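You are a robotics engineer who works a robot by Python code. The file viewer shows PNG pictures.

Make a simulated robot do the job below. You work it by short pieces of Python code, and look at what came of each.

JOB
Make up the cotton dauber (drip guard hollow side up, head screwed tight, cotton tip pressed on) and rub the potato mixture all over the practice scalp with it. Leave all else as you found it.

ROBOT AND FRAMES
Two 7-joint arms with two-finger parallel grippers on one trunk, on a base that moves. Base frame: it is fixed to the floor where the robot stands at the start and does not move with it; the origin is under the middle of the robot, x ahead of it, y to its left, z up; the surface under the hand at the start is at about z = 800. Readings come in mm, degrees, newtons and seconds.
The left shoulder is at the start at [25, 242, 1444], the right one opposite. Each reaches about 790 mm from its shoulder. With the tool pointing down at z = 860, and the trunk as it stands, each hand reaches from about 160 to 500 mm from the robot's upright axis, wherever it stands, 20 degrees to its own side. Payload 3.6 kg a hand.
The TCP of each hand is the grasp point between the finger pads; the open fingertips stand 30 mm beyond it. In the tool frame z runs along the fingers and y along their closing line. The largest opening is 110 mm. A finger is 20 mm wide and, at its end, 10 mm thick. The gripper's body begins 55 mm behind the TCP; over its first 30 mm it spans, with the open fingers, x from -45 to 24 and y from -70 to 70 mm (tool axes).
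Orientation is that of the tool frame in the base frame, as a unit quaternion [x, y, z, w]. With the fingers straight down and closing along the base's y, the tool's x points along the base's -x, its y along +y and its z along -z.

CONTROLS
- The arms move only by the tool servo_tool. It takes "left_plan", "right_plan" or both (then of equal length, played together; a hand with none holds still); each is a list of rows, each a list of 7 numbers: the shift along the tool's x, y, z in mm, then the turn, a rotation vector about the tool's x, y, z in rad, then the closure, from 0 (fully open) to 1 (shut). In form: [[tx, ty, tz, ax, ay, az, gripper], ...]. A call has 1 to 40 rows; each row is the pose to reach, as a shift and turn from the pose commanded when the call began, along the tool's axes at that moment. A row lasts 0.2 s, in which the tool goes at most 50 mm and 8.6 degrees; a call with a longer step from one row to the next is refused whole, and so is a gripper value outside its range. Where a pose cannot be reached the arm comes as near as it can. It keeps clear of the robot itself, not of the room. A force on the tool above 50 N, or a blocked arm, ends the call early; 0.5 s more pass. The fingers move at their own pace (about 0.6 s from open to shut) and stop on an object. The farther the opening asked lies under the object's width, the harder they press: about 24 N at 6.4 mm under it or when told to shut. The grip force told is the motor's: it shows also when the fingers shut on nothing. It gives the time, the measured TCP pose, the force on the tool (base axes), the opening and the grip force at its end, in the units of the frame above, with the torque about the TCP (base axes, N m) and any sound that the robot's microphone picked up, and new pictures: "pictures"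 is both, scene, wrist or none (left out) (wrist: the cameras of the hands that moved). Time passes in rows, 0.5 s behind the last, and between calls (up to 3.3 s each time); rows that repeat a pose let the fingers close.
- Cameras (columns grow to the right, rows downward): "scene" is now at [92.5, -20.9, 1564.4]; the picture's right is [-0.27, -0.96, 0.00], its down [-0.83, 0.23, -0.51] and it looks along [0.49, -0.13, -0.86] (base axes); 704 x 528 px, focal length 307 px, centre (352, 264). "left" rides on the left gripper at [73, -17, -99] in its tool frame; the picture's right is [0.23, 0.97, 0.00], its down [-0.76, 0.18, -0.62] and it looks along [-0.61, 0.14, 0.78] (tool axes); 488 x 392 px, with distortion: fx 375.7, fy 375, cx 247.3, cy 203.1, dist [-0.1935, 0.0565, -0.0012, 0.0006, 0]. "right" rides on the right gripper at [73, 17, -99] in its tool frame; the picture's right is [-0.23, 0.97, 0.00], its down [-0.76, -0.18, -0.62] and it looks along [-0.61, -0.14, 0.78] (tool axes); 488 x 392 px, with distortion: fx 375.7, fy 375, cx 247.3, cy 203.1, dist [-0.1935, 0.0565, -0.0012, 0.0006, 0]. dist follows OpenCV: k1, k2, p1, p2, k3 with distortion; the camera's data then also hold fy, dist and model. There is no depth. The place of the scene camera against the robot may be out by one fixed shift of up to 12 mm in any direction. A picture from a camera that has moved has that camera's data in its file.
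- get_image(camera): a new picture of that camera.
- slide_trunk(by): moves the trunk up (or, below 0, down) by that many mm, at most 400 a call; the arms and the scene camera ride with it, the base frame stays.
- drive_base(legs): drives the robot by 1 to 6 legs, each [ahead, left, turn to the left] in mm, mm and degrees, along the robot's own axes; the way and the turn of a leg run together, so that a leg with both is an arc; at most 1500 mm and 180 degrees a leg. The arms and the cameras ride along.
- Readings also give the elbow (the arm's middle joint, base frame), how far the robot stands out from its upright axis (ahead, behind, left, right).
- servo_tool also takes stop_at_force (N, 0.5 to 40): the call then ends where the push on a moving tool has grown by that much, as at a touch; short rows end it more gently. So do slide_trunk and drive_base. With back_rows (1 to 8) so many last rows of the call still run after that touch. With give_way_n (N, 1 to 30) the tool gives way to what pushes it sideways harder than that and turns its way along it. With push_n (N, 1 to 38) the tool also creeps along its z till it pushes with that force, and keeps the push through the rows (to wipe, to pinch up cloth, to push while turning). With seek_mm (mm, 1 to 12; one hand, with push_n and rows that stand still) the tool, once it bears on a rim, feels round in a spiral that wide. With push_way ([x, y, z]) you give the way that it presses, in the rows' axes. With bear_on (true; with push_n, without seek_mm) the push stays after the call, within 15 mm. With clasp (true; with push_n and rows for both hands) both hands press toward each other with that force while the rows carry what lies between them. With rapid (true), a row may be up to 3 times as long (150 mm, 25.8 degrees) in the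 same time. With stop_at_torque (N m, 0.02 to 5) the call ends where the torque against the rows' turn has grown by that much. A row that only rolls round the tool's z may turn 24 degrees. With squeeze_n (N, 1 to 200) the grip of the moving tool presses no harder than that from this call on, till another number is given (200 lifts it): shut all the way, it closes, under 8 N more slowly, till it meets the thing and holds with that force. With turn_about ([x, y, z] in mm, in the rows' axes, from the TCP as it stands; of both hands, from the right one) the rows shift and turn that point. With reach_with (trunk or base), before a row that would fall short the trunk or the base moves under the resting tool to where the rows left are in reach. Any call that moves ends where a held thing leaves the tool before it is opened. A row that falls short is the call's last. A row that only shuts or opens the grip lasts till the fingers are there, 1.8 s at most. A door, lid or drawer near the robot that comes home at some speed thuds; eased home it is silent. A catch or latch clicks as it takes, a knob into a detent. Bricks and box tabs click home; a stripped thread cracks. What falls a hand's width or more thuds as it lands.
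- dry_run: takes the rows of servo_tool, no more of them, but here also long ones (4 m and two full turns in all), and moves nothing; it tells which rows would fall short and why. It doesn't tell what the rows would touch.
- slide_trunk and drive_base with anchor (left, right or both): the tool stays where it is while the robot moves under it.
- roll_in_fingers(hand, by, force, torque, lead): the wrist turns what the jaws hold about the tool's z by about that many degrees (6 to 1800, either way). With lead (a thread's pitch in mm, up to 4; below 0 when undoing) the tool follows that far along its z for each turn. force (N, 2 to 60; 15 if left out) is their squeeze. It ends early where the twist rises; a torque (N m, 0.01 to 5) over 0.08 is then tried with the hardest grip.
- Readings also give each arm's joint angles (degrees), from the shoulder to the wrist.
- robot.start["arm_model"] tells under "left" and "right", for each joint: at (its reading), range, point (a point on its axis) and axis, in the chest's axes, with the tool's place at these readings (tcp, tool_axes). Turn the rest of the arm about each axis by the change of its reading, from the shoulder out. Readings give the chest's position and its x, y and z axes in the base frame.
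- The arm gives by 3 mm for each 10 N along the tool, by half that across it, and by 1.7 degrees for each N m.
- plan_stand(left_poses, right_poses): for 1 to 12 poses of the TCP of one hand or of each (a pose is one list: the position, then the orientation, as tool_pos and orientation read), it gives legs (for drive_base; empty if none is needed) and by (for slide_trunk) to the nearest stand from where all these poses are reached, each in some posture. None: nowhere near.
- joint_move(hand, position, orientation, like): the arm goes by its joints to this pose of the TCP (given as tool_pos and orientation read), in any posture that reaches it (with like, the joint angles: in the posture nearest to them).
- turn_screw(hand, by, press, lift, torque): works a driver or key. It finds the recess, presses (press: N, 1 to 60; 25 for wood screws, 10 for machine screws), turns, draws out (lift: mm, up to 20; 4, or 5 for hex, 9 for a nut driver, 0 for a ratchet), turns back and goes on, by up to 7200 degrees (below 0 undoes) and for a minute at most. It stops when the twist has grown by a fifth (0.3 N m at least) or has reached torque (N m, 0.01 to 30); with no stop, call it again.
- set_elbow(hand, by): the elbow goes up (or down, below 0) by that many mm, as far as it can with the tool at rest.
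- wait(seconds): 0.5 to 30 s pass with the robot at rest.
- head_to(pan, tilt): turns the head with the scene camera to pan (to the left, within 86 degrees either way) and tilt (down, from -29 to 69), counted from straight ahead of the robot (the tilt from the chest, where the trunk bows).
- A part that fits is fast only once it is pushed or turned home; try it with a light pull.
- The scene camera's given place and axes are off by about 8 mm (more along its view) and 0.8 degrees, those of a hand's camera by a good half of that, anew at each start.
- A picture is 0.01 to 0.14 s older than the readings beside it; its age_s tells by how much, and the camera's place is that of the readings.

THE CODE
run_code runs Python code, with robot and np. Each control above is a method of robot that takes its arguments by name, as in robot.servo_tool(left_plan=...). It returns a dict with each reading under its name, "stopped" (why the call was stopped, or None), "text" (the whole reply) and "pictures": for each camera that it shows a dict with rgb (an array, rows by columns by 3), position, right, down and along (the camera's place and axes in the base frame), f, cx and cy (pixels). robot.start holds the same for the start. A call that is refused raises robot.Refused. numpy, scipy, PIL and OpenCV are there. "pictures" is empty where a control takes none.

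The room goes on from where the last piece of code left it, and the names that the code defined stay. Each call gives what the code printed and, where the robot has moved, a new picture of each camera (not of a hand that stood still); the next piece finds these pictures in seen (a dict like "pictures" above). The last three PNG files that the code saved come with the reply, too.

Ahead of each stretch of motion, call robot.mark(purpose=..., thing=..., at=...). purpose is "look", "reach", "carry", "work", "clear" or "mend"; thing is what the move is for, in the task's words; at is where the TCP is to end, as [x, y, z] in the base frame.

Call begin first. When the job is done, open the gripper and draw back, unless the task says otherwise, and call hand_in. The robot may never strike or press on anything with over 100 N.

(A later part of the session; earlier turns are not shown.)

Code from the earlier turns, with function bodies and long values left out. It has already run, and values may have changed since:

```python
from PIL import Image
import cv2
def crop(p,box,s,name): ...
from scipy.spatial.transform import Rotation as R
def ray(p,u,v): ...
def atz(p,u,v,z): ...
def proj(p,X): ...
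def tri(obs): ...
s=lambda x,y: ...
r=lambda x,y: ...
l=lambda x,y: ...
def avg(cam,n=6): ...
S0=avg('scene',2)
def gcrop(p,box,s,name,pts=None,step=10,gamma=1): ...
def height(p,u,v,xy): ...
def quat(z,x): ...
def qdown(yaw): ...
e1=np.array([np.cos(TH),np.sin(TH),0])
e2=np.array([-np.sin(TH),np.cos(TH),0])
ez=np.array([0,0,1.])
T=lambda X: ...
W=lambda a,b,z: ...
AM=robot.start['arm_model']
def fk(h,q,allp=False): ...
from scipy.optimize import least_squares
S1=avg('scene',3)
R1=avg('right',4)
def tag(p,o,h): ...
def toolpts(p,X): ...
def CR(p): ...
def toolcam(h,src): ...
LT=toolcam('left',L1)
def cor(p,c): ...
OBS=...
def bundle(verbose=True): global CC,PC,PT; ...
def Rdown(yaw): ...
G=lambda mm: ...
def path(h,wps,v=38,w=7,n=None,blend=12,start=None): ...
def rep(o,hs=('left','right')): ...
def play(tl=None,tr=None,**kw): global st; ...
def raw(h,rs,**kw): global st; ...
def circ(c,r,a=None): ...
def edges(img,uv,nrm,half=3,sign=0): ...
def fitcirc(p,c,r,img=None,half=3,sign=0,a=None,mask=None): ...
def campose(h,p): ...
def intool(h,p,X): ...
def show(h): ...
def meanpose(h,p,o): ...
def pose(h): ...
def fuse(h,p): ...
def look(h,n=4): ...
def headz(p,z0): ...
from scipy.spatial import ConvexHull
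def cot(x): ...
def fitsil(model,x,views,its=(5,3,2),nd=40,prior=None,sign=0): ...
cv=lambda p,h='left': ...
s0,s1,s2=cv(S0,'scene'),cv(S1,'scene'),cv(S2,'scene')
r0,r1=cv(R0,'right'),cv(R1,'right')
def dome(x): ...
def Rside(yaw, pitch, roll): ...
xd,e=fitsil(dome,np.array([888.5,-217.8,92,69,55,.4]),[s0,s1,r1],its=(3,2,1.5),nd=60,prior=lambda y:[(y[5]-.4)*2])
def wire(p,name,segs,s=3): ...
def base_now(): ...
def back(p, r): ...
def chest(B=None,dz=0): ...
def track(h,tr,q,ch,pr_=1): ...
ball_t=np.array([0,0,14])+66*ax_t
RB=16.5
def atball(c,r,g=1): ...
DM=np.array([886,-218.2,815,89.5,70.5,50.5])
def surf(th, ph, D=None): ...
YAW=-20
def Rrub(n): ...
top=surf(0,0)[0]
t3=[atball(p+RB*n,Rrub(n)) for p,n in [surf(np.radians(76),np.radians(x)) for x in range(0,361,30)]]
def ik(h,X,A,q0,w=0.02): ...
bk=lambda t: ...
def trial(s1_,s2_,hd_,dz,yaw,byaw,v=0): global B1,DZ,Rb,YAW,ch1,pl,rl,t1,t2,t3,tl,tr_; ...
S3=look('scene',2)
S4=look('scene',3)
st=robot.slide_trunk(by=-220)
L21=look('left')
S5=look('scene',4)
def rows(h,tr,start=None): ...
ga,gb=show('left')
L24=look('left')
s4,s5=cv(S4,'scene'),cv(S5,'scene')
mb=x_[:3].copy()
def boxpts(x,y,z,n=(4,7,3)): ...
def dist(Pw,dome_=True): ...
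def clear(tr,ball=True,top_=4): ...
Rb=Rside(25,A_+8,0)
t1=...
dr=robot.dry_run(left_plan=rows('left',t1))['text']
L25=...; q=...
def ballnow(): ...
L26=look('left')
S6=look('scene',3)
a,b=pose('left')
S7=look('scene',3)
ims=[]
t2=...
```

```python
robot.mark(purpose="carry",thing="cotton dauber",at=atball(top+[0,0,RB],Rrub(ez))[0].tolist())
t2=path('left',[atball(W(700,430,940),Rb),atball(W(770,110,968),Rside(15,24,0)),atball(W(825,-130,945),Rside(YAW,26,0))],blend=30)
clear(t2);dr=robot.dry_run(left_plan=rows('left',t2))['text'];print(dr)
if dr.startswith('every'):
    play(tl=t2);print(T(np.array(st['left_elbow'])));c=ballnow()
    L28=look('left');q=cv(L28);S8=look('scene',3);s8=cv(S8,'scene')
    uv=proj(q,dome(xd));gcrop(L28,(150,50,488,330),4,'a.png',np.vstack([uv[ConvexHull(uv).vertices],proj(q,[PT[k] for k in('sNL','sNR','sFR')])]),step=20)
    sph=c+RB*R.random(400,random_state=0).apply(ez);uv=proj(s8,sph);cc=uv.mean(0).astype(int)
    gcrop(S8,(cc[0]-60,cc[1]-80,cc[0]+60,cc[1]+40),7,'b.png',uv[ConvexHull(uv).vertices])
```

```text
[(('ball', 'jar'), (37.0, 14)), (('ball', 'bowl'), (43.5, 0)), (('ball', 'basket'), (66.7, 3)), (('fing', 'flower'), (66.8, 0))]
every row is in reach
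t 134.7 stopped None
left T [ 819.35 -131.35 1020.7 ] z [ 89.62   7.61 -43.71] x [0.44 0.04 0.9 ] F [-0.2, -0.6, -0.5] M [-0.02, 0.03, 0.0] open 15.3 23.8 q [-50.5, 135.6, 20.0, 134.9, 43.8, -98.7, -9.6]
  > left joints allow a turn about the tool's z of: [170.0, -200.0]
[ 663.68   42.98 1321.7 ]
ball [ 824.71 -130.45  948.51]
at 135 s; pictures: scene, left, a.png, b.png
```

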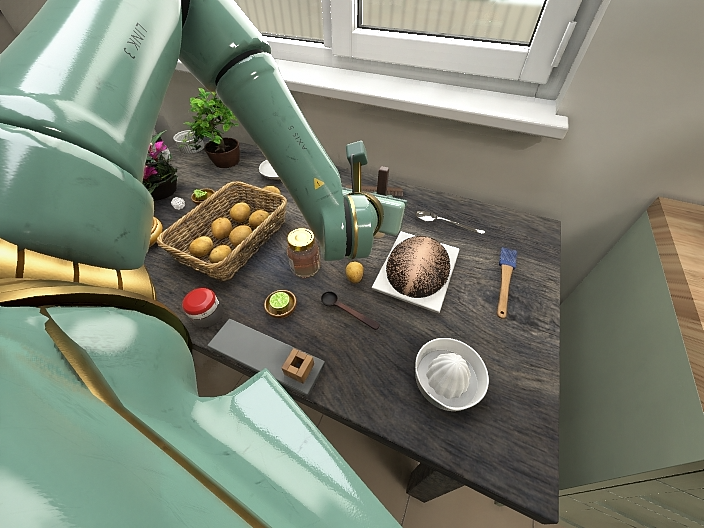

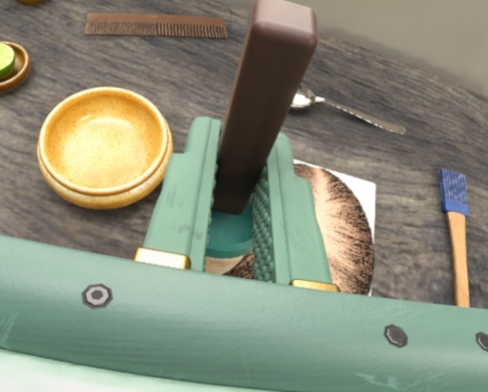

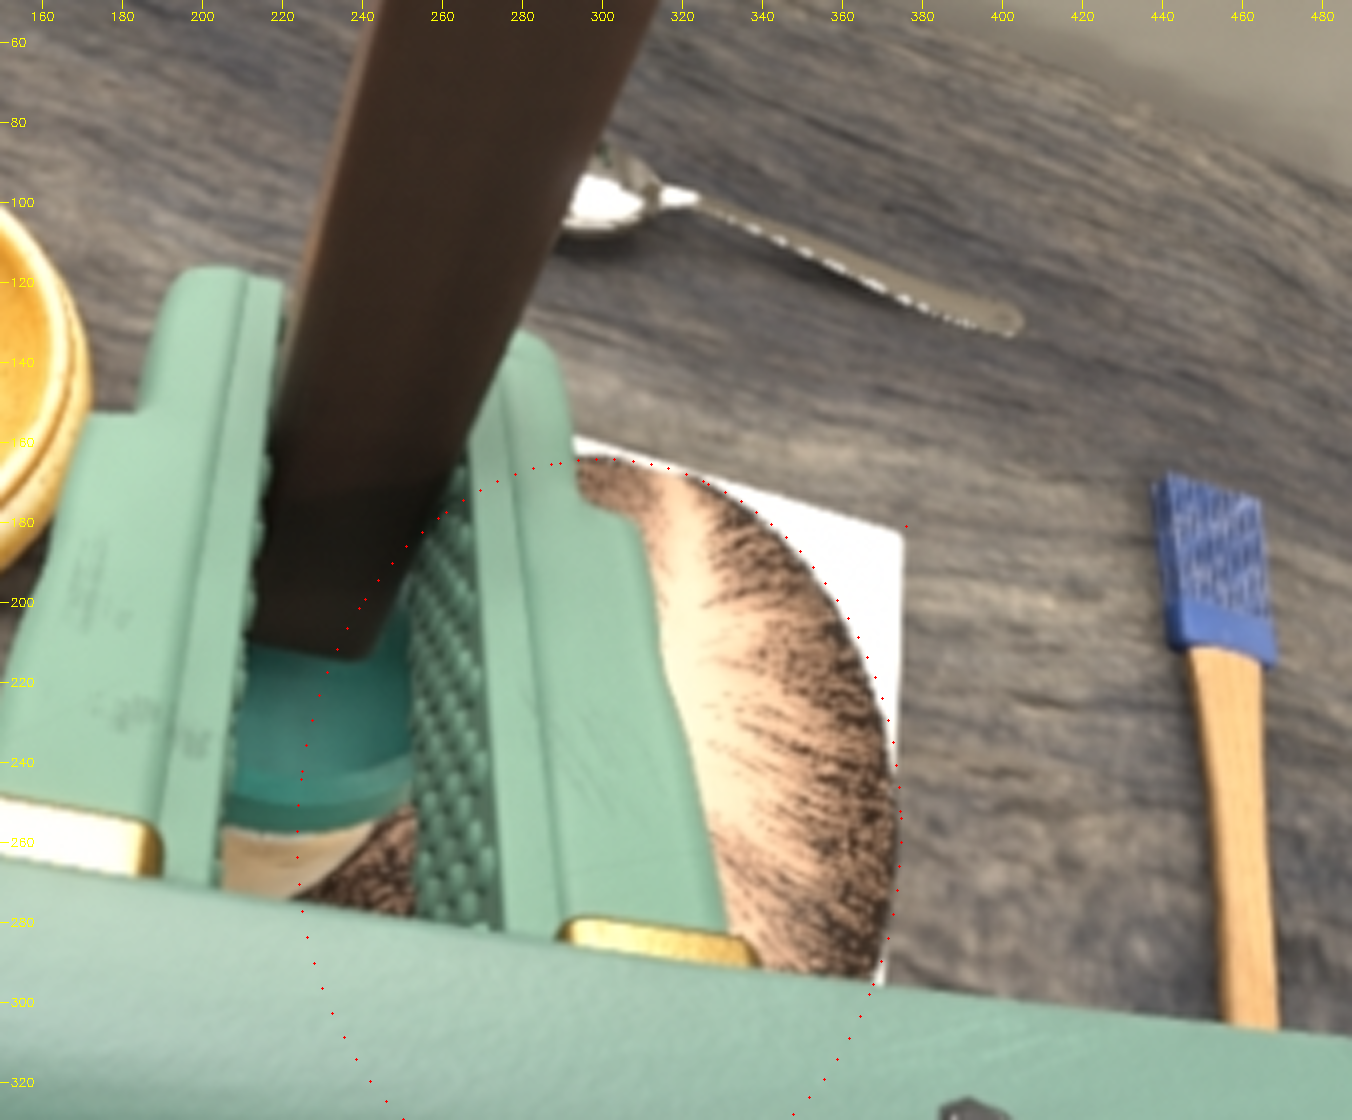

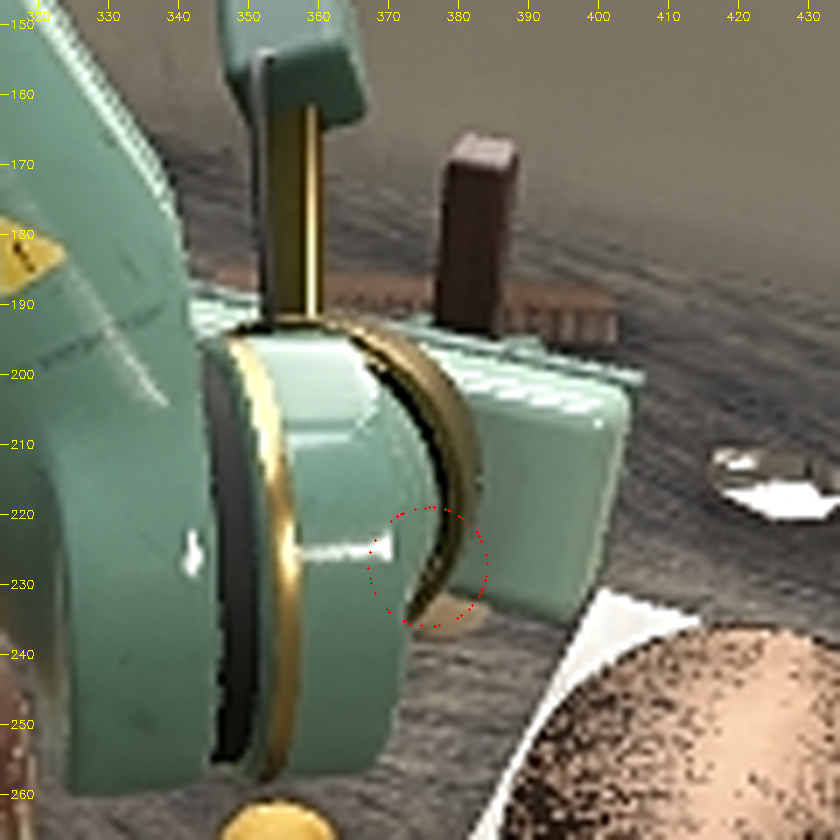

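```python
print(robot.dry_run(left_plan=rows('left',[atball(top+[0,0,RB],Rrub(ez))]+t3))['text'])
ch=chest();qn=np.array(st['left_joint angles'])
def wfk(q):
    x,A,pts=fk('left',q,True);return ch[1]@x+ch[0],R.from_matrix(ch[1]@A),pts@ch[1].T+ch[0]
for bp in (W(825,-130,948),W(870,-200,935)):
  tp=atball(bp,Rrub(ez))
  for seed in ([0,70,-20,125,10,-90,-50],[-10,45,-10,125,10,-90,-80],[-30,75,5,125,10,-90,-50]):
    rg=np.array(AM['left']['range'])
    def f(q):
        x,r,_=wfk(q);return np.r_[x-tp[0],200*(r*tp[1].inv()).as_rotvec(),.05*(q-seed)]
    qe=least_squares(f,seed,bounds=(rg[:,0],rg[:,1])).x
    tj=[(*wfk(qn+(qe-qn)*u)[:2],1) for u in np.linspace(0,1,9)]
    print(qe.round(),T(wfk(qe)[2][3]).round(),[T(p).round().tolist() for p,r,g in tj[2:-1:2]]);clear(tj,top_=2)
```

```text
left hand would fall short: row 1, 2, 3, 4, 5, 6, 7, 8, 9, 10, 11, 12, 13, 14 (row 1: joint 1, 2 at its end (1 is at the shoulder); short by 39.0 mm and 1.0 degrees; another posture of the arm reaches the last pose; with reach_with the robot looks for a place from which the rows are in reach)
[  20.   54.  -32.  135.   21. -104.  -74.] [ 543.  121. 1037.] [[835.0, -20.0, 1063.0], [820.0, 28.0, 1049.0], [812.0, -12.0, 1016.0]]
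[(('ball', 'jar'), (27.2, 6)), (('guard', 'jar'), (76.8, 6))]
[ 10.  41. -17. 135.  15. -99. -92.] [503.  84. 981.] [[835.0, -26.0, 1057.0], [820.0, 20.0, 1042.0], [811.0, -19.0, 1011.0]]
[(('ball', 'jar'), (23.6, 6)), (('guard', 'jar'), (72.0, 6))]
[  14.   48.  -24.  135.   18. -102.  -82.] [ 524.  107. 1010.] [[835.0, -24.0, 1060.0], [820.0, 23.0, 1046.0], [812.0, -16.0, 1014.0]]
[(('ball', 'jar'), (25.9, 6)), (('guard', 'jar'), (74.9, 6))]
[  32.   39.  -40.  121.   16. -104.  -80.] [ 579.   43. 1002.] [[849.0, 11.0, 1070.0], [837.0, 65.0, 1035.0], [845.0, -14.0, 982.0]]
[(('ball', 'jar'), (24.9, 6)), (('ball', 'bowl2'), (43.5, 6))]
[ 23.  28. -26. 121.   8. -98. -96.] [542.   6. 959.] [[850.0, 3.0, 1066.0], [839.0, 57.0, 1031.0], [845.0, -18.0, 979.0]]
[(('ball', 'jar'), (23.8, 5)), (('ball', 'bowl2'), (40.4, 6))]
[  27.   34.  -33.  121.   12. -101.  -88.] [560.  26. 978.] [[850.0, 6.0, 1068.0], [839.0, 61.0, 1033.0], [845.0, -16.0, 980.0]]
[(('ball', 'jar'), (25.4, 5)), (('ball', 'bowl2'), (42.2, 6))]
at 135 s; pictures: scene
```

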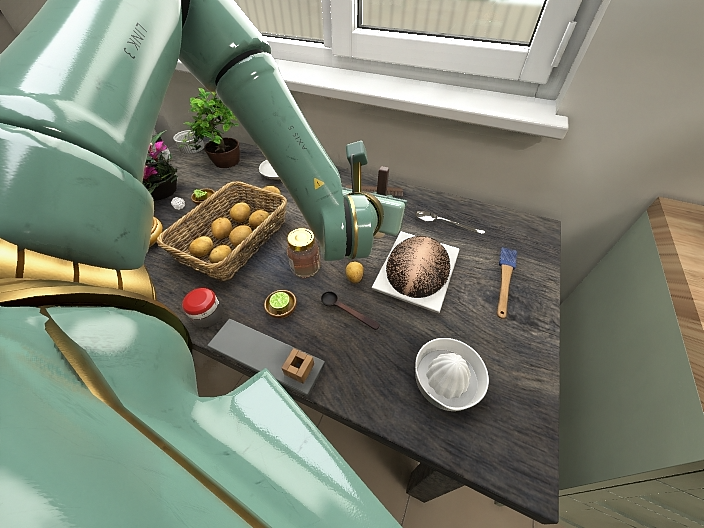

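```python
tp=atball(W(862,-185,972),Rrub(ez));seed=np.array([22,48,-30,128,16,-104,-78.])
qe=least_squares(f,seed,bounds=(rg[:,0],rg[:,1])).x
tj=[(*wfk(qn+(qe-qn)*u)[:2],1) for u in np.linspace(0,1,21)]
print(qe.round(),T(wfk(qe)[2][3]).round(),[T(p).round().tolist() for p,r,g in tj[::4]]);clear(tj,top_=3)
robot.mark(purpose="carry",thing="cotton dauber",at=tp[0].tolist())
st=robot.joint_move(hand='left',position=tp[0].tolist(),orientation=tp[1].as_quat().tolist(),like=qe.tolist());rep(st,['left']);print(T(np.array(st['left_elbow'])),st['chest position']);c=ballnow()
print(robot.dry_run(left_plan=rows('left',[atball(top+[0,0,RB],Rrub(ez))]+t3))['text'])
L29=look('left');S9=look('scene',3)
```

```text
[  31.   39.  -33.  127.   22. -109.  -84.] [ 577.   46. 1001.] [[819.0, -132.0, 1021.0], [846.0, -21.0, 1071.0], [838.0, 45.0, 1068.0], [832.0, 38.0, 1032.0], [843.0, -46.0, 1010.0], [851.0, -186.0, 1043.0]]
[(('ball', 'jar'), (33.1, 14)), (('ball', 'bowl2'), (72.4, 16)), (('guard', 'jar'), (75.2, 15))]
t 138.3 stopped None
left T [ 852.48 -185.97 1042.8 ] z [ 92.21   7.86 -37.9 ] x [0.38 0.03 0.93] F [0.4, 0.0, -0.2] M [0.0, 0.01, 0.02] open 15.3 23.5 q [49.6, 52.2, -57.2, 126.8, 33.5, -113.5, -62.5]
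[ 619.94   76.83 1078.2 ] [250.2, -344.7, 1224.1]
ball [ 862.13 -184.84  971.89]
every row is in reach
at 138 s; pictures: scene, left
```

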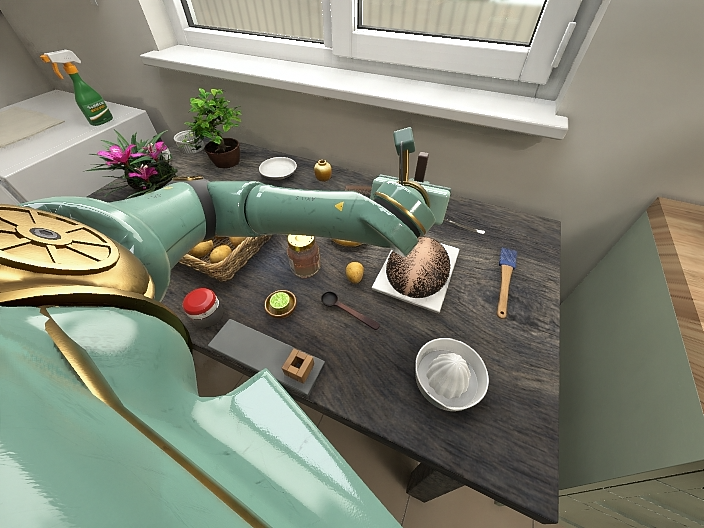

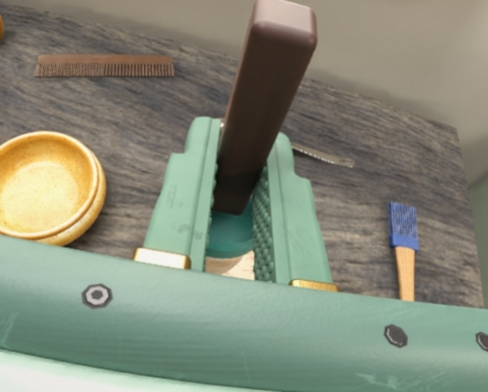

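```python
def board(x):
    c1,c2,a_,b_,an,z=x;r=R.from_euler('z',an,degrees=True)
    return [W(c1,c2,z)+r.apply(W(i*a_,j*b_,0)) for i,j in((-1,1),(-1,-1),(1,-1),(1,1))]
def corners(v,C,mask=None):
    ls=[]
    for k in range(4):
        A,B=C[k],C[(k+1)%4];u=np.r_[np.linspace(.03,.25,8),np.linspace(.75,.97,8)];X=A+u[:,None]*(B-A)
        uv=proj(v,X);d=proj(v,X+.01*(B-A))-uv;n=np.c_[d[:,1],-d[:,0]];n/=np.linalg.norm(n,axis=1)[:,None]
        n*=np.sign((uv-proj(v,np.mean(C,0)))[0]@n[0]);e,w=edges(v['rgb'].astype(float),uv,n,3.5,-1)
        ins=np.array([v['rgb'][int(np.clip(y,0,v['rgb'].shape[0]-1)),int(np.clip(x,0,v['rgb'].shape[1]-1))].min() for x,y in (e-2*n).round()])
        ok=(w>40)&(ins>200)
        if ok.sum()<5:ls.append(None);continue
        Y=np.array([atz(v,*q,A[2])[:2] for q in e[ok]]);l_=cv2.fitLine(Y.astype(np.float32),cv2.DIST_HUBER,0,.01,.01).ravel();ls.append((l_,ok[:8].sum()>3,ok[8:].sum()>3))
    out={}
    for k,nm in enumerate(('sNL','sNR','sFR','sFL')):
        a_,b_=ls[k-1],ls[k]
        if a_ and b_ and a_[2] and b_[1]:
            t=np.linalg.solve(np.c_[a_[0][:2],-b_[0][:2]],b_[0][2:]-a_[0][2:]);out[nm]=tuple(proj(v,[*(a_[0][2:]+t[0]*a_[0][:2]),C[0][2]])[0].round(2))
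    return out
C=board([886,-218,99.5,76.5,0,812.5])
for h,p,k in (('scene',S3,1),('scene',S4,2),('scene',S5,2),('left',L28,2)):
    d=corners(cv(p,h),C);print(d);OBS.append((h,p,k,d))
for o_ in OBS:
    if o_[1] is S1 or o_[1] is R1 or o_[1] is S0: o_[3].update(corners(cv(o_[1],o_[0]),C))
OBS[-2][3].update(tNL=(207.7,344.7),tFL=(230.3,318),tFR=(324.7,361))
OBS.append(('left',L21,2,dict(bNR=(207.3,29.7),bNL=(304.7,52.7))))
bundle(False);pcs={id(o_[1]):PC[i] for i,o_ in enumerate(OBS)}
print(CC,{k:T(PT[k]) for k in('sNL','sNR','sFR','sFL','tFL','stud')},PC[-5:])
vs=[dict(cv(S0,'scene'),mask=s0['mask']),cv(S1,'scene'),cv(S3,'scene'),cv(S4,'scene'),cv(S5,'scene'),dict(cv(R1,'right'),mask=r1['mask']),dict(cv(L28),mask=lambda e:(e[:,0]>296)&(e[:,1]<290)&((e[:,0]-296)>(e[:,1]-175)*.45))]
def ell(x):
    th,ph=np.meshgrid(np.linspace(0,np.pi/2+np.arcsin(np.clip((x[2]-812.5)/x[5],-.9,.9)),22),np.linspace(0,2*np.pi,120,endpoint=False));th=th.ravel();ph=ph.ravel()
    return np.outer(x[0]+x[3]*np.sin(th)*np.cos(ph),e1)+np.outer(x[1]+x[4]*np.sin(th)*np.sin(ph),e2)+np.outer(x[2]+x[5]*np.cos(th),ez)
DM,e=fitsil(ell,DM.copy(),vs,its=(2.5,1.5),nd=60);print('dome',DM,e)
def cot2(x):return cot([x[0],x[1],x[2],x[3]-111.5,x[4]-111.5,14])+[0,0,111.5]
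cvs=[cv(S5,'scene'),cv(S3,'scene'),cv(S4,'scene'),cv(L21)]
for v in cvs:
    c0_=proj(v,W(559.2,-94,940))[0];d0=proj(v,W(559.2,-94,960))[0]-c0_;v['mask']=(lambda c0_,d0:lambda e:(e-c0_)@d0>0)(c0_,d0)
y,e=fitsil(cot2,np.array([*W(559.2,-94,0)[:2],16.5,946,964]),cvs,its=(3,1.5));print(T(np.r_[y[:2],0]),y[2:],e)
ims=[]
for v,w_ in zip(cvs,(20,20,20,40)):
    uv=proj(v,cot2(y));c=uv.mean(0).astype(int);gcrop(v,(c[0]-w_,c[1]-w_,c[0]+w_,c[1]+w_),200//w_,'a.png',uv[ConvexHull(uv).vertices]);ims.append(np.array(Image.open('a.png')))
Image.fromarray(np.hstack(ims)).save('a.png')
```

```text
{'sNL': (np.float64(104.69), np.float64(418.85)), 'sNR': (np.float64(153.11), np.float64(357.6)), 'sFR': (np.float64(93.68), np.float64(333.47)), 'sFL': (np.float64(40.78), np.float64(388.22))}
{'sNL': (np.float64(378.74), np.float64(325.1)), 'sNR': (np.float64(431.67), np.float64(346.0)), 'sFR': (np.float64(448.3), np.float64(290.9)), 'sFL': (np.float64(401.38), np.float64(275.06))}
{'sNL': (np.float64(371.23), np.float64(287.1)), 'sNR': (np.float64(439.42), np.float64(311.59)), 'sFR': (np.float64(459.19), np.float64(248.38)), 'sFL': (np.float64(400.25), np.float64(230.98))}
{'sFR': (np.float64(375.41), np.float64(182.89))}
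{'left': array([ 3.59,  0.61,  1.06, -0.03,  0.13,  0.01]), 'right': array([ 0.67, -2.27,  0.38,  0.28, -0.09, -0.08]), 'scene': array([-0.74,  7.62,  1.33, -0.66,  0.38,  0.4 ])} {'sNL': array([ 784.27, -141.1 ,  813.75]), 'sNR': array([ 783.93, -293.37,  813.79]), 'sFR': array([ 984.66, -293.25,  813.82]), 'sFL': array([ 984.55, -141.41,  813.85]), 'tFL': array([592.  ,  91.05, 814.13]), 'stud': array([559.56, -93.65, 911.91])} [[ 0.21  0.05  0.07 -0.    0.07 -0.03]
 [-0.04 -0.05  0.01  0.02 -0.01  0.  ]
 [-0.26 -0.13 -0.15  0.02 -0.08  0.04]
 [ 0.05 -0.1  -0.02  0.02  0.01 -0.01]
 [-0.23 -0.05 -0.12  0.01 -0.01 -0.01]]
dome [ 884.17 -217.49  818.54   89.63   70.65   44.32] 0.19927720164129425
[560.49 -93.9    0.  ] [ 16.83 942.82 963.75] 0.2610006138742662
at 138 s; pictures: a.png
```

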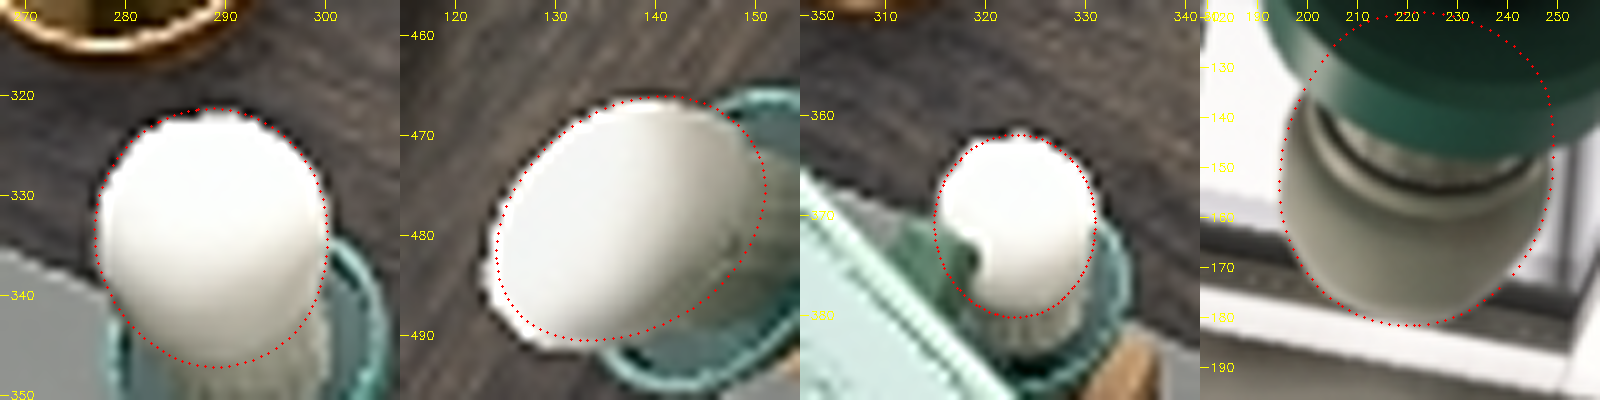

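```python
ball_t=gb.inv().apply(W(560,-93.9,947.5)-ga);print(ball_t)
top=surf(0,0)[0]
play(tl=path('left',[atball(top+[0,0,RB+40],Rrub(ez)),atball(top+[0,0,RB+11],Rrub(ez))],v=24))
ballnow()
robot.mark(purpose="work",thing="practice scalp",at=atball(top+[0,0,RB],Rrub(ez))[0].tolist())
play(tl=path('left',[atball(top+[0,0,RB-7],Rrub(ez))],v=2),stop_at_force=2)
def gap(c,D=None):
    D=DM if D is None else D
    o=least_squares(lambda x:surf(x[0],x[1],D)[0]-c,[max(.05,np.arctan2(np.linalg.norm(T(c)[:2]-D[:2])/95,(c[2]-D[2])/60)),np.arctan2(*(T(c)-D[:3])[[1,0]])]);p,n=surf(*o.x,D)
    return (c-p)@n-RB,n,o.x
c=ballnow();print('gap',gap(c)[0])
```

```text
[-64.89  -0.21  39.37]
t 139.9 stopped None
left T [ 872.65 -219.59  964.8 ] z [ 92.48   7.89 -37.21] x [0.37 0.04 0.93] F [-1.2, -0.8, -0.7] M [-0.04, 0.0, 0.02] open 15.3 24.5 q [47.8, 44.2, -65.0, 112.1, 19.2, -103.3, -60.5]
  > left joints allow a turn about the tool's z of: [160.0, -230.0]
ball [ 884.86 -218.92  890.95]
t 142.3 stopped stopped in row 10 (left hand): the force on the tool changed by as much as was asked; the commanded pose now lies on the row's line, as far along as the tool got
left T [ 871.  -217.9  952.9] z [ 92.35   8.09 -37.5 ] x [0.37 0.03 0.93] F [-0.2, -0.2, -0.2] M [0.01, 0.01, 0.01] open 15.3 24.2 q [47.1, 43.9, -65.9, 110.7, 17.6, -102.0, -60.2]
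  > left joints allow a turn about the tool's z of: [160.0, -230.0]
  > stopped in row 10 (left hand): the force on the tool changed by as much as was asked; the commanded pose now lies on the row's line, as far along as the tool got
ball [ 883.98 -216.69  878.21]
gap -1.1467417202537735
at 142 s; pictures: scene, left
```

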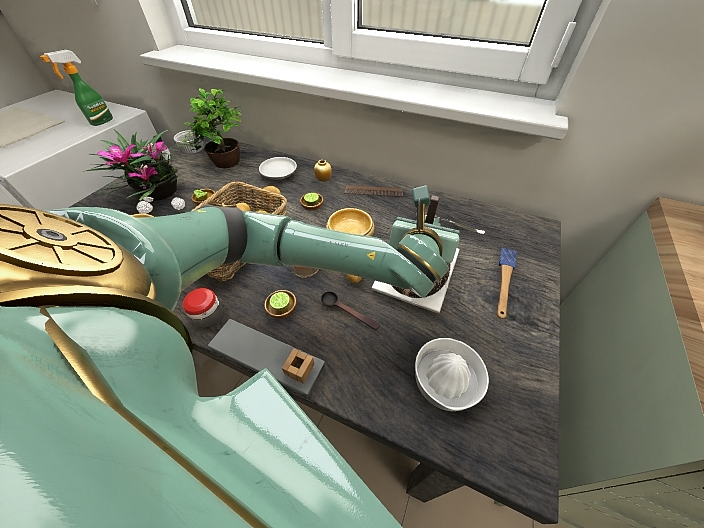

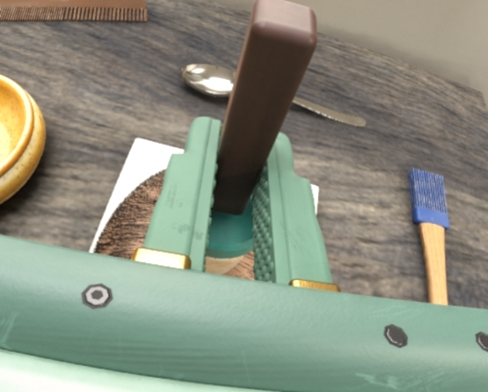

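```python
L30=look('left');DM[5]-=1.2
def meridian(ph,zmin=833):
    th=np.linspace(0,np.pi/2,120);PN=[surf(t,ph) for t in th];Pp=np.array([p for p,n in PN]);zc=np.array([(p+RB*n)[2] for p,n in PN])
    s=np.r_[0,np.cumsum(np.linalg.norm(np.diff(Pp,axis=0),axis=1))];return th,s/np.interp(-zmin,-zc,s)
MER={k:meridian(np.radians(k)) for k in range(0,91,3)}
def spot(s,ph):
    k=np.degrees(np.arccos(abs(np.cos(ph))));k0=min(int(k//3)*3,87);u=(k-k0)/3
    return surf((1-u)*np.interp(s,MER[k0][1],MER[k0][0])+u*np.interp(s,MER[k0+3][1],MER[k0+3][0]),ph)
NT=7.5
def spiral(t0,t1,step=11,sf=None):
    sf=sf or (lambda t:min(t/NT,1))
    t=np.linspace(t0,t1,400);Cc=np.array([p+RB*n for p,n in [spot(sf(x),2*np.pi*x) for x in t]])
    L=np.r_[0,np.cumsum(np.maximum(np.linalg.norm(np.diff(Cc,axis=0),axis=1),abs(t[1]-t[0])*9*step))];n=int(np.ceil(L[-1]/step+.8))
    v=np.ones(n);v[0]=v[-1]=.6
    return [spot(sf(x),2*np.pi*x) for x in np.interp(np.cumsum(v)/v.sum()*L[-1],L,t)]
LOG=[];DONE=[]
def slip(p):
    g=lambda a:cv2.Sobel(cv2.GaussianBlur(a['rgb'][195:262,214:250].astype(np.float32)[...,1],(0,0),1),cv2.CV_32F,0,1).mean(1)
    return np.argmax(g(p)[:35])-np.argmax(g(L28)[:35])
def rub(PN,F=3,off=None):
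    a,b=pose('left');g0=gap(a+b.apply(ball_t))[0] if off is None else off
    tr=[atball(p+(RB+g0)*n,Rrub(n)) for p,n in PN];nm=np.mean([n for p,n in PN],0);nm/=np.linalg.norm(nm)
    print(len(tr),'rows; widest angle to push',np.degrees(np.arccos(min(n@nm for p,n in PN))).round());clear(tr,False,2)
    play(tl=tr,push_n=F,push_way=[float(x) for x in b.inv().apply(-nm)])
    c=ballnow();g,n,_=gap(c);Fv=np.array(st['left_contact_force']);LOG.append((c,Fv));DONE.append(PN)
    print('gap',round(g,2),'Fn',round(Fv@n,1),'Ft',np.linalg.norm(Fv-n*(Fv@n)).round(1),'slip px',slip(look('left',2)),'elbow',T(np.array(st['left_elbow'])))
    return g,Fv@n
rub(spiral(0,3.0,step=11.5))
L31=look('left');S10=look('scene',3)
crop(L31,(40,100,420,320),4,'a.png');crop(S10,(360,210,480,320),8,'b.png')
```

```text
40 rows; widest angle to push 14.0
[(('guard', 'dome'), (51.2, 29)), (('fing', 'dome'), (68.6, 33))]
t 150.7 stopped None
left T [ 919.66 -218.53  948.3 ] z [ 90.76   8.08 -41.21] x [0.41 0.04 0.91] F [0.2, -1.1, 3.0] M [-0.1, 0.0, 0.01] open 15.4 23.8 q [50.1, 41.6, -63.3, 100.7, 18.3, -91.9, -67.3]
  > left joints allow a turn about the tool's z of: [150.0, -220.0]
ball [ 928.12 -218.08  872.46]
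gap -0.66 Fn 3.0 Ft 1.1 slip px 6 elbow [ 632.85   30.98 1047.7 ]
at 151 s; pictures: scene, left, a.png, b.png
```

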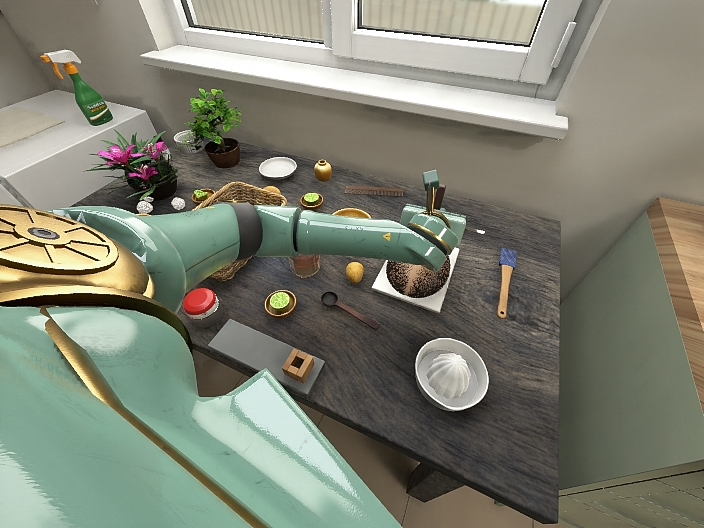

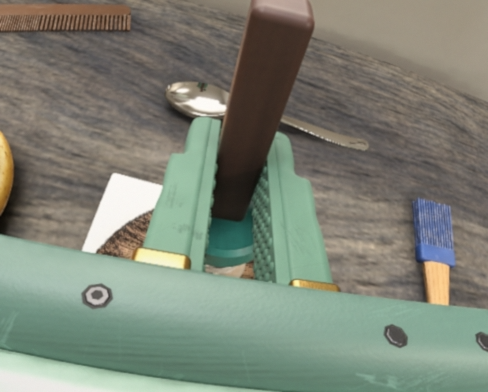

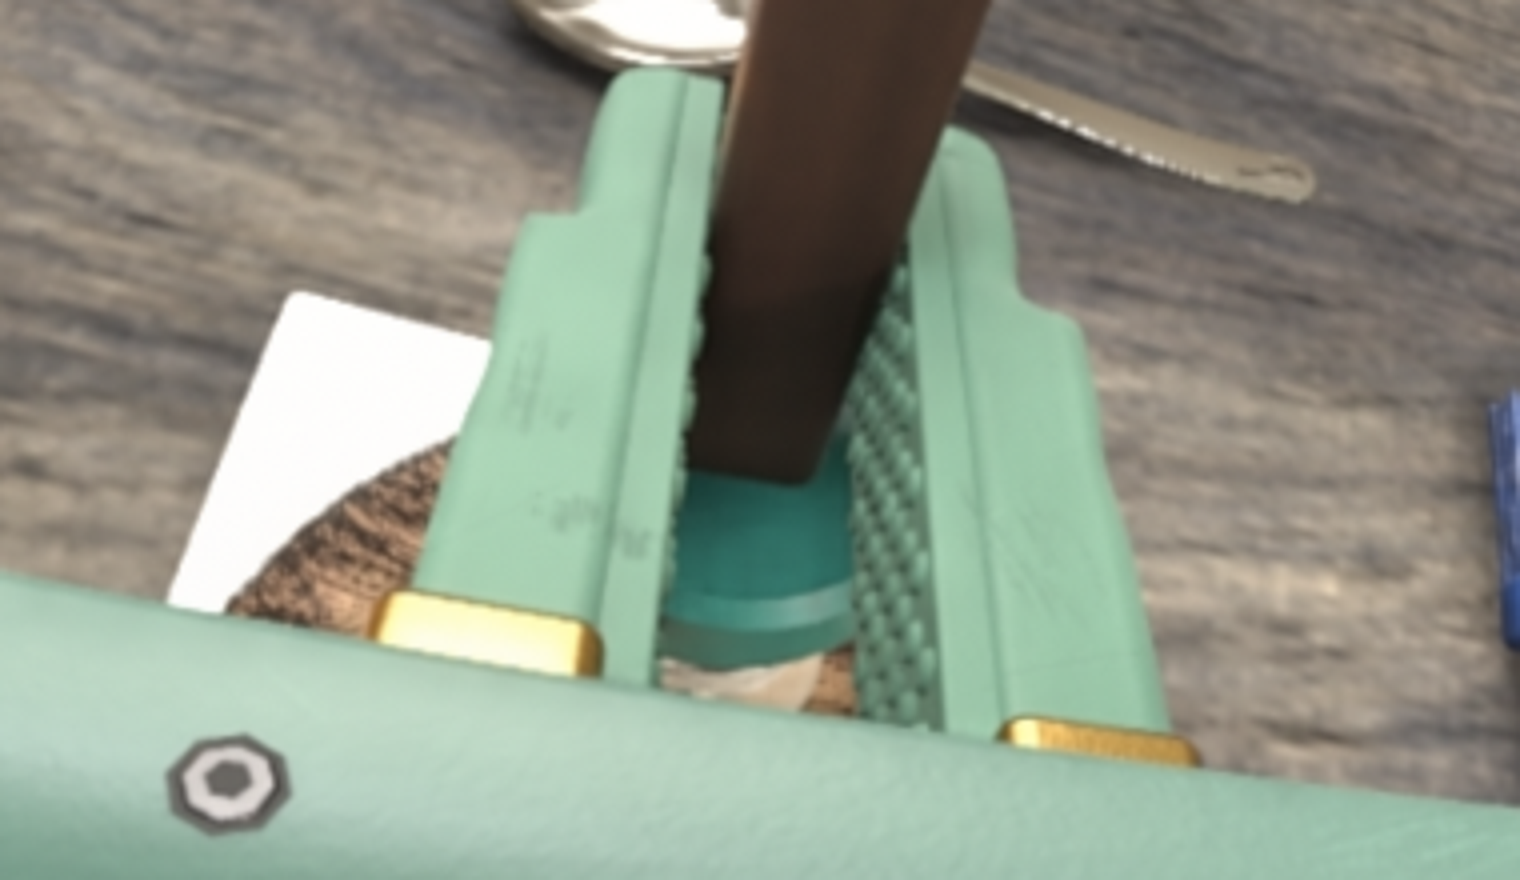

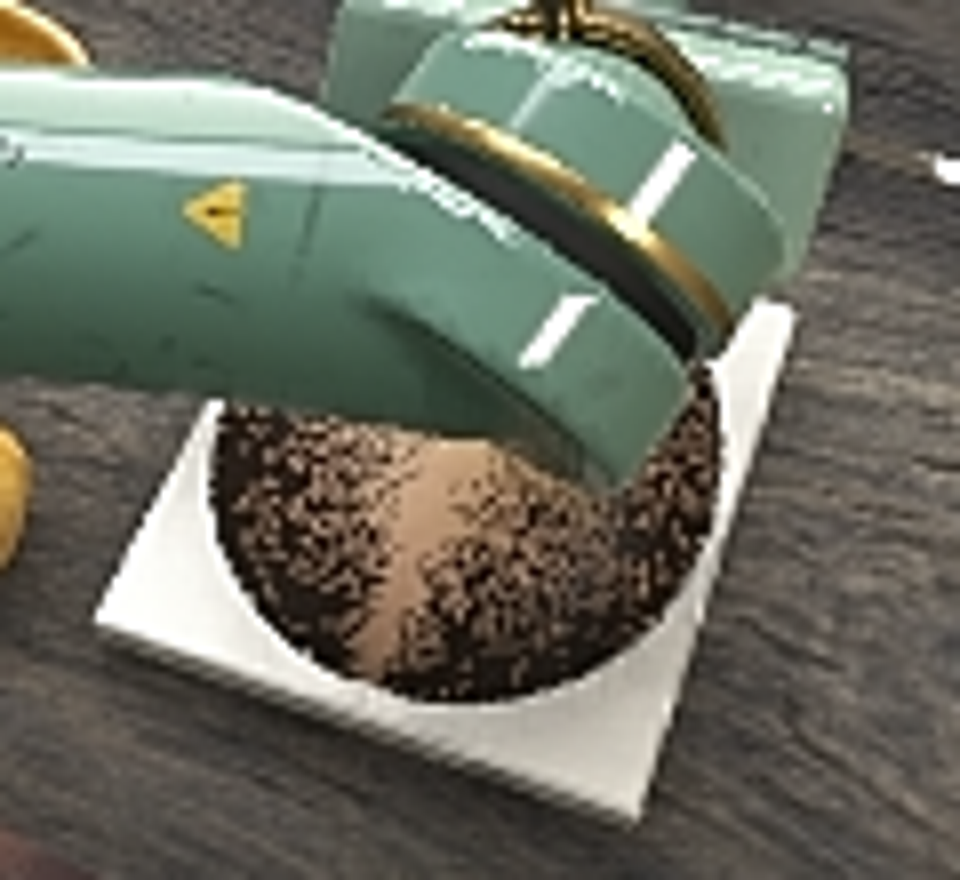

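```python
lt=cor(LT,CC['left']);g_t=gb.inv().apply(W(559.6,-93.9,878.3)-ga);ax0=gb.inv().apply(ez);u0=gb.inv().apply(e1);v0=gb.inv().apply(e2);ball0=ball_t.copy()
def dp(s,u,v):return g_t+np.outer(s+0*u+0*v,ax0)+np.outer(u+0*s+0*v,u0)+np.outer(v+0*s+0*u,v0)
def inh(x,X):return R.from_rotvec([0,np.radians(x[0]),0]).apply(X-g_t)+g_t+[x[1],0,x[2]]
ss=np.linspace(-58,-18,14);vv=np.linspace(-5,4,6);an=np.radians(np.linspace(-15,25,8))
CURV=[dp(ss,7.0,-7.8),dp(ss,-7,7.6),dp(0*vv+21.1,-7.8,vv),dp(0*an+31.7,-22*np.cos(an),22*np.sin(an)),dp(0*vv-62.5,-7.3,vv)]
def meas(p,x,half):
    out=[]
    for Cv in CURV:
        uv=proj(lt,inh(x,Cv));d=np.gradient(uv,axis=0);n=np.c_[d[:,1],-d[:,0]];n/=np.linalg.norm(n,axis=1)[:,None]
        e,w=edges(np.sqrt(p['rgb'].astype(float))*16,uv,n,half);out.append((e,n,w))
    return out
REF=[np.median(((e-proj(lt,Cv))*n).sum(1)) for (e,n,w),Cv in zip(meas(L30,np.zeros(3),4),CURV)];print(np.round(REF,2))
def inhand(p,x):
    x=np.array(x,float)
    for half in (8,4,3):
        m=meas(p,x,half)
        f=lambda y:np.concatenate([(((e-proj(lt,inh(y,Cv)))*n).sum(1)-r_)[w>1.5] for (e,n,w),Cv,r_ in zip(m,CURV,REF)]+[y[1:]*.3])
        o=least_squares(f,x,loss='cauchy',f_scale=.7);x=o.x
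    return x,np.median(np.abs(o.fun)).round(2)
print(inhand(L28,[0,0,0]),inhand(L24,[0,0,0]));XH,e=inhand(L31,[-6,0,0]);print(XH,e)
ims=[]
for p,x in((L25,np.zeros(3)),(L30,np.zeros(3)),(L31,XH)):
    gcrop(p,(195,0,325,290),4,'a.png',proj(lt,inh(x,np.vstack(CURV))));ims.append(np.array(Image.open('a.png')))
Image.fromarray(np.hstack(ims)).save('a.png')
ball_t=inh(XH,ball0);c=ballnow();print(gap(c))
```

```text
[ 2.7  -1.6   1.3  -0.45  2.5 ]
(array([ 0.57, -0.77,  0.48]), np.float64(0.25)) (array([ 1.27,  1.61, -3.29]), np.float64(0.51))
[-7.58 -1.45  0.25] 0.49
ball [ 918.71 -218.92  872.26]
(np.float64(-2.8067793714432856), array([ 0.18, -0.04,  0.98]), array([ 0.37, -0.05]))
at 151 s; pictures: a.png
```

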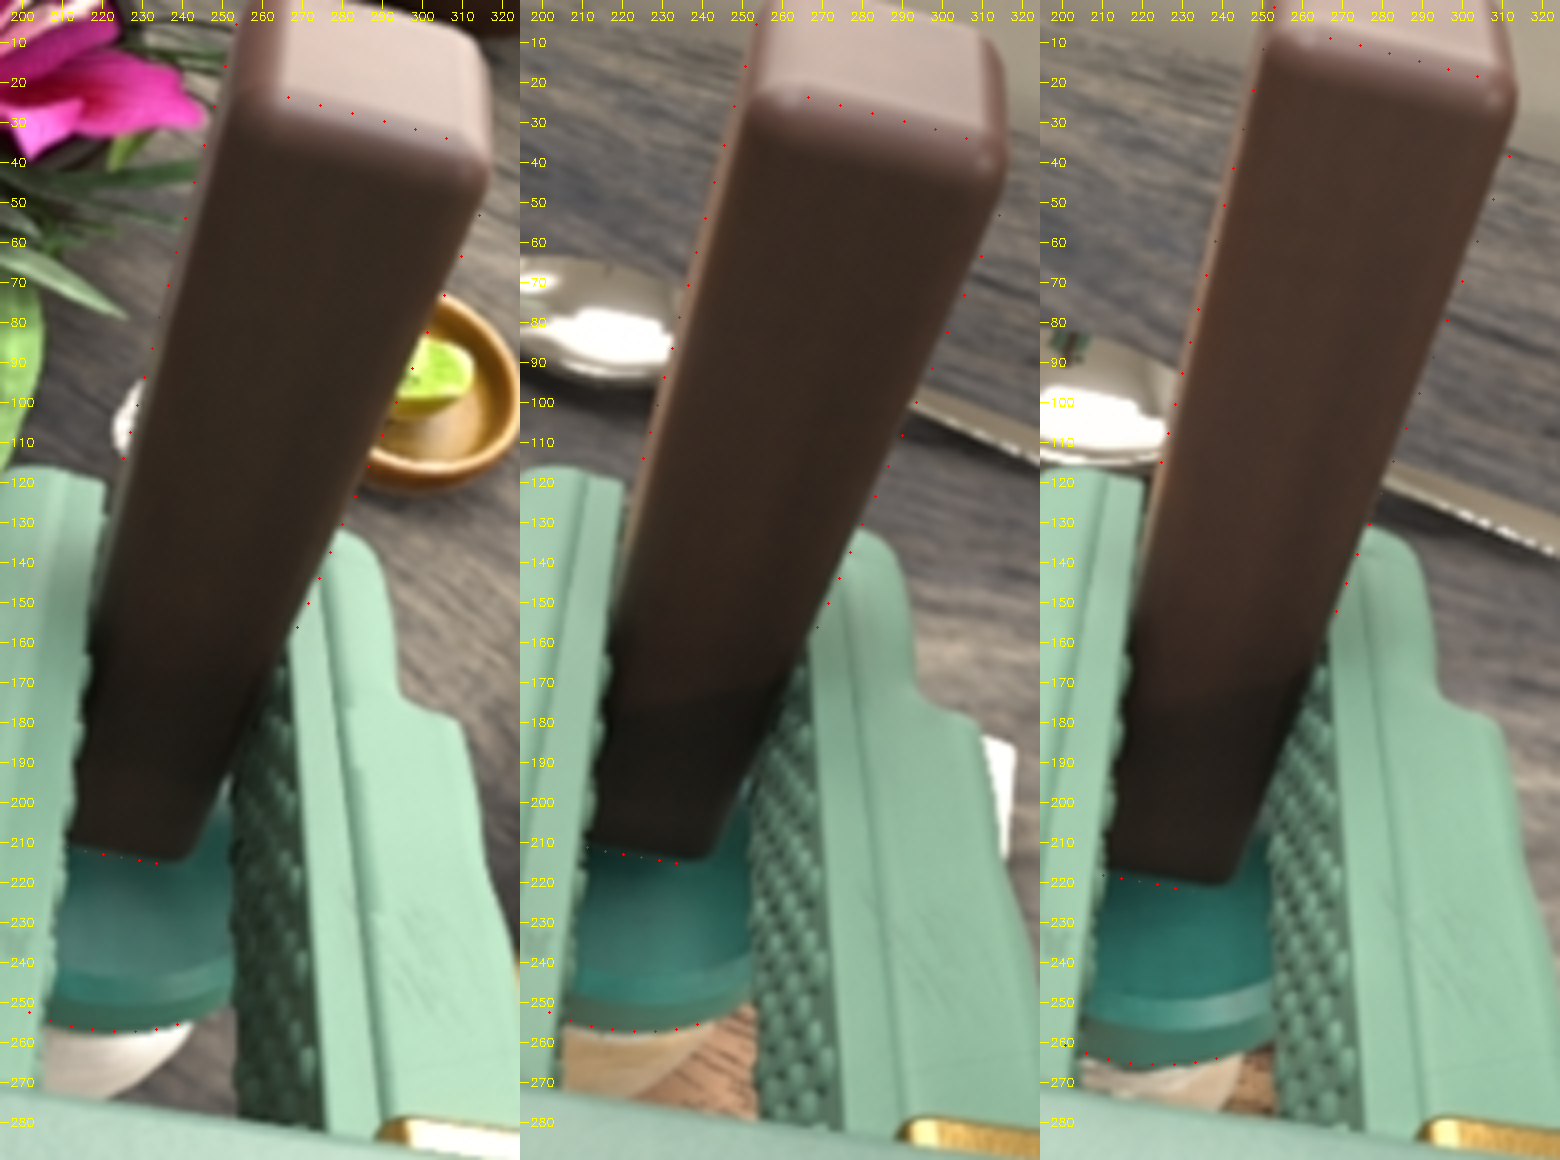

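```python
def inhand(p,x):
    x=np.array(x,float)
    for half in (8,4,3):
        m=meas(p,x,half)
        f=lambda y:np.concatenate([wt*(((e-proj(lt,inh(y,Cv)))*n).sum(1)-r_)[w>1.5] for (e,n,w),Cv,r_,wt in zip(m,CURV,REF,(.1,.6,1,1,1))]+[y[1:]*.5])
        o=least_squares(f,x,loss='soft_l1',f_scale=.7);x=o.x
    return x,np.median(np.abs(o.fun)).round(2)
XH,e=inhand(L31,[-7.5,0,0]);print(XH,e);ball_t=inh(XH,ball0);c=ballnow();print(gap(c))
s5=cv(S5,'scene');trk=np.array([p for p,n in DONE[0]])
ims=[]
for p in (S5,S10):gcrop(p,(378,228,458,304),9,'a.png',proj(s5,trk));ims.append(np.array(Image.open('a.png')))
Image.fromarray(np.hstack(ims)).save('a.png')
q=cv(L31);sph=c+RB*R.random(600,random_state=0).apply(ez);uv=proj(q,sph)
gcrop(look('left',8),(195,240,265,290),16,'b.png',np.vstack([uv[ConvexHull(uv).vertices],proj(q,trk)]))
def ondome(v,u_,v_):
    o,d=ray(v,u_,v_);o=(T(o)-DM[:3])/DM[3:];d_=T(d)/DM[3:];t=np.roots([d_@d_,2*o@d_,o@o-1]);return (o+t.min()*d_)*DM[3:]+DM[:3]
print(ondome(q,243,266),ondome(q,240,276),ondome(q,225,270))
```

```text
[-7.39 -1.36  0.07] 0.2
ball [ 918.81 -218.91  872.37]
(np.float64(-2.6852735525923936), array([ 0.18, -0.04,  0.98]), array([ 0.37, -0.05]))
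[ 927.28 -239.72  853.83] [ 920.53 -238.88  855.73] [ 921.43 -229.91  857.02]
at 151 s; pictures: a.png, b.png
```

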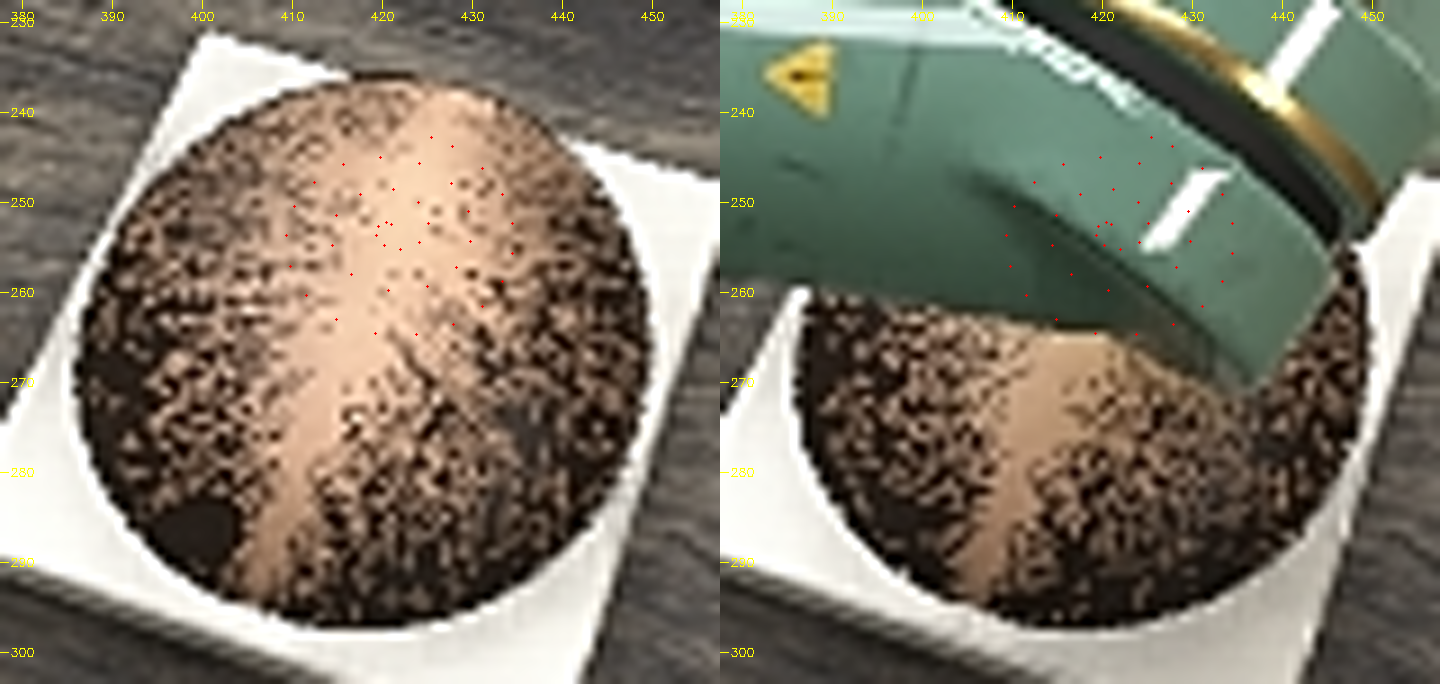

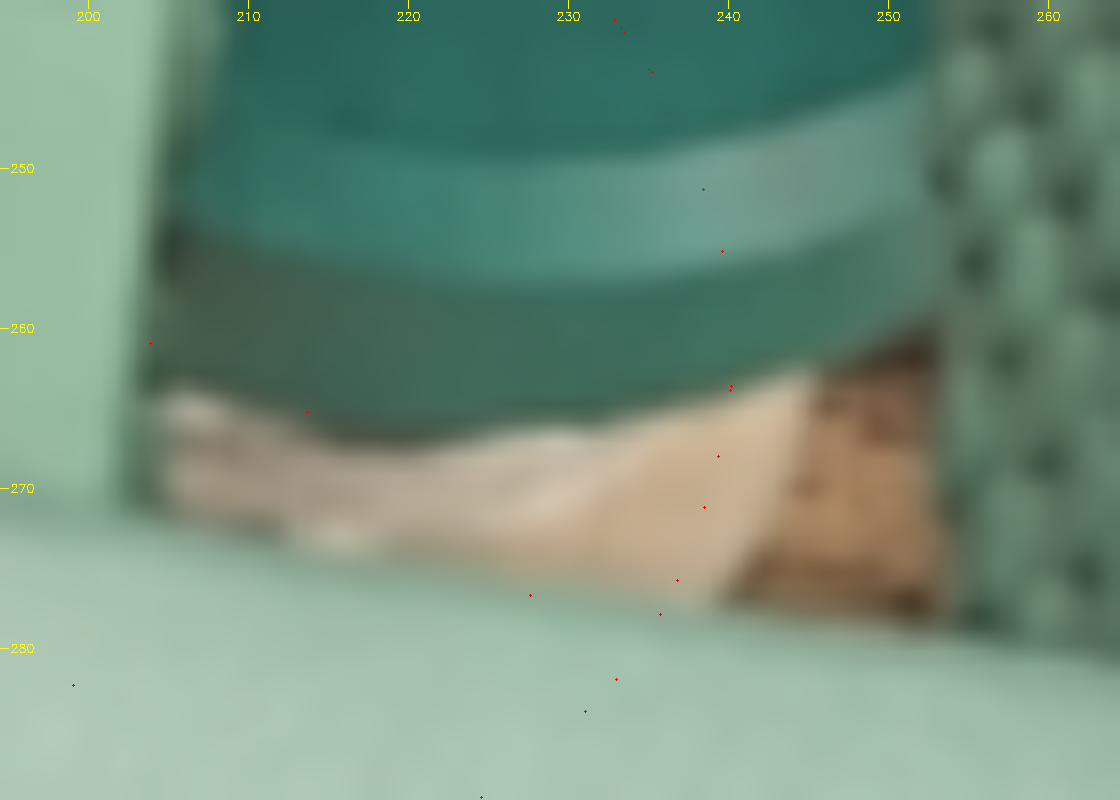

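```python
def tint(p,sg=1.3):
    a=cv2.GaussianBlur(p['rgb'].astype(np.float32),(0,0),sg)
    return (a[...,1]-a[...,2])/np.maximum(a[...,0]-a[...,2],4)
def tintimg(p,lo=.25,hi=.7,sg=1.3):
    t=np.clip((tint(p,sg)-lo)/(hi-lo),0,1);return dict(p,rgb=cv2.applyColorMap((t*255).astype(np.uint8),cv2.COLORMAP_JET)[...,::-1].copy())
ims=[]
for p in (S5,S10):gcrop(tintimg(p),(378,228,458,304),9,'a.png',proj(s5,trk));ims.append(np.array(Image.open('a.png')))
Image.fromarray(np.hstack(ims)).save('a.png')
for u,v in((417,266),(415,270),(413,274),(411,278),(409,283),(407,288)):print(ondome(s5,u,v).round(),tint(S5)[v,u].round(2),tint(S10)[v,u].round(2),S5['rgb'][v,u],S10['rgb'][v,u])
```

```text
[ 847. -220.  858.] 0.45 0.55 [239 201 169] [199 166 129]
[ 836. -219.  855.] 0.43 0.48 [241 201 171] [196 160 126]
[ 827. -218.  852.] 0.42 0.48 [230 188 158] [189 152 120]
[ 818. -217.  848.] 0.42 0.44 [218 176 146] [185 148 118]
[ 808. -217.  841.] 0.43 0.43 [186 149 121] [166 131 103]
[ 800. -216.  833.] 0.42 0.43 [165 130 104] [142 109  85]
at 151 s; pictures: a.png
```

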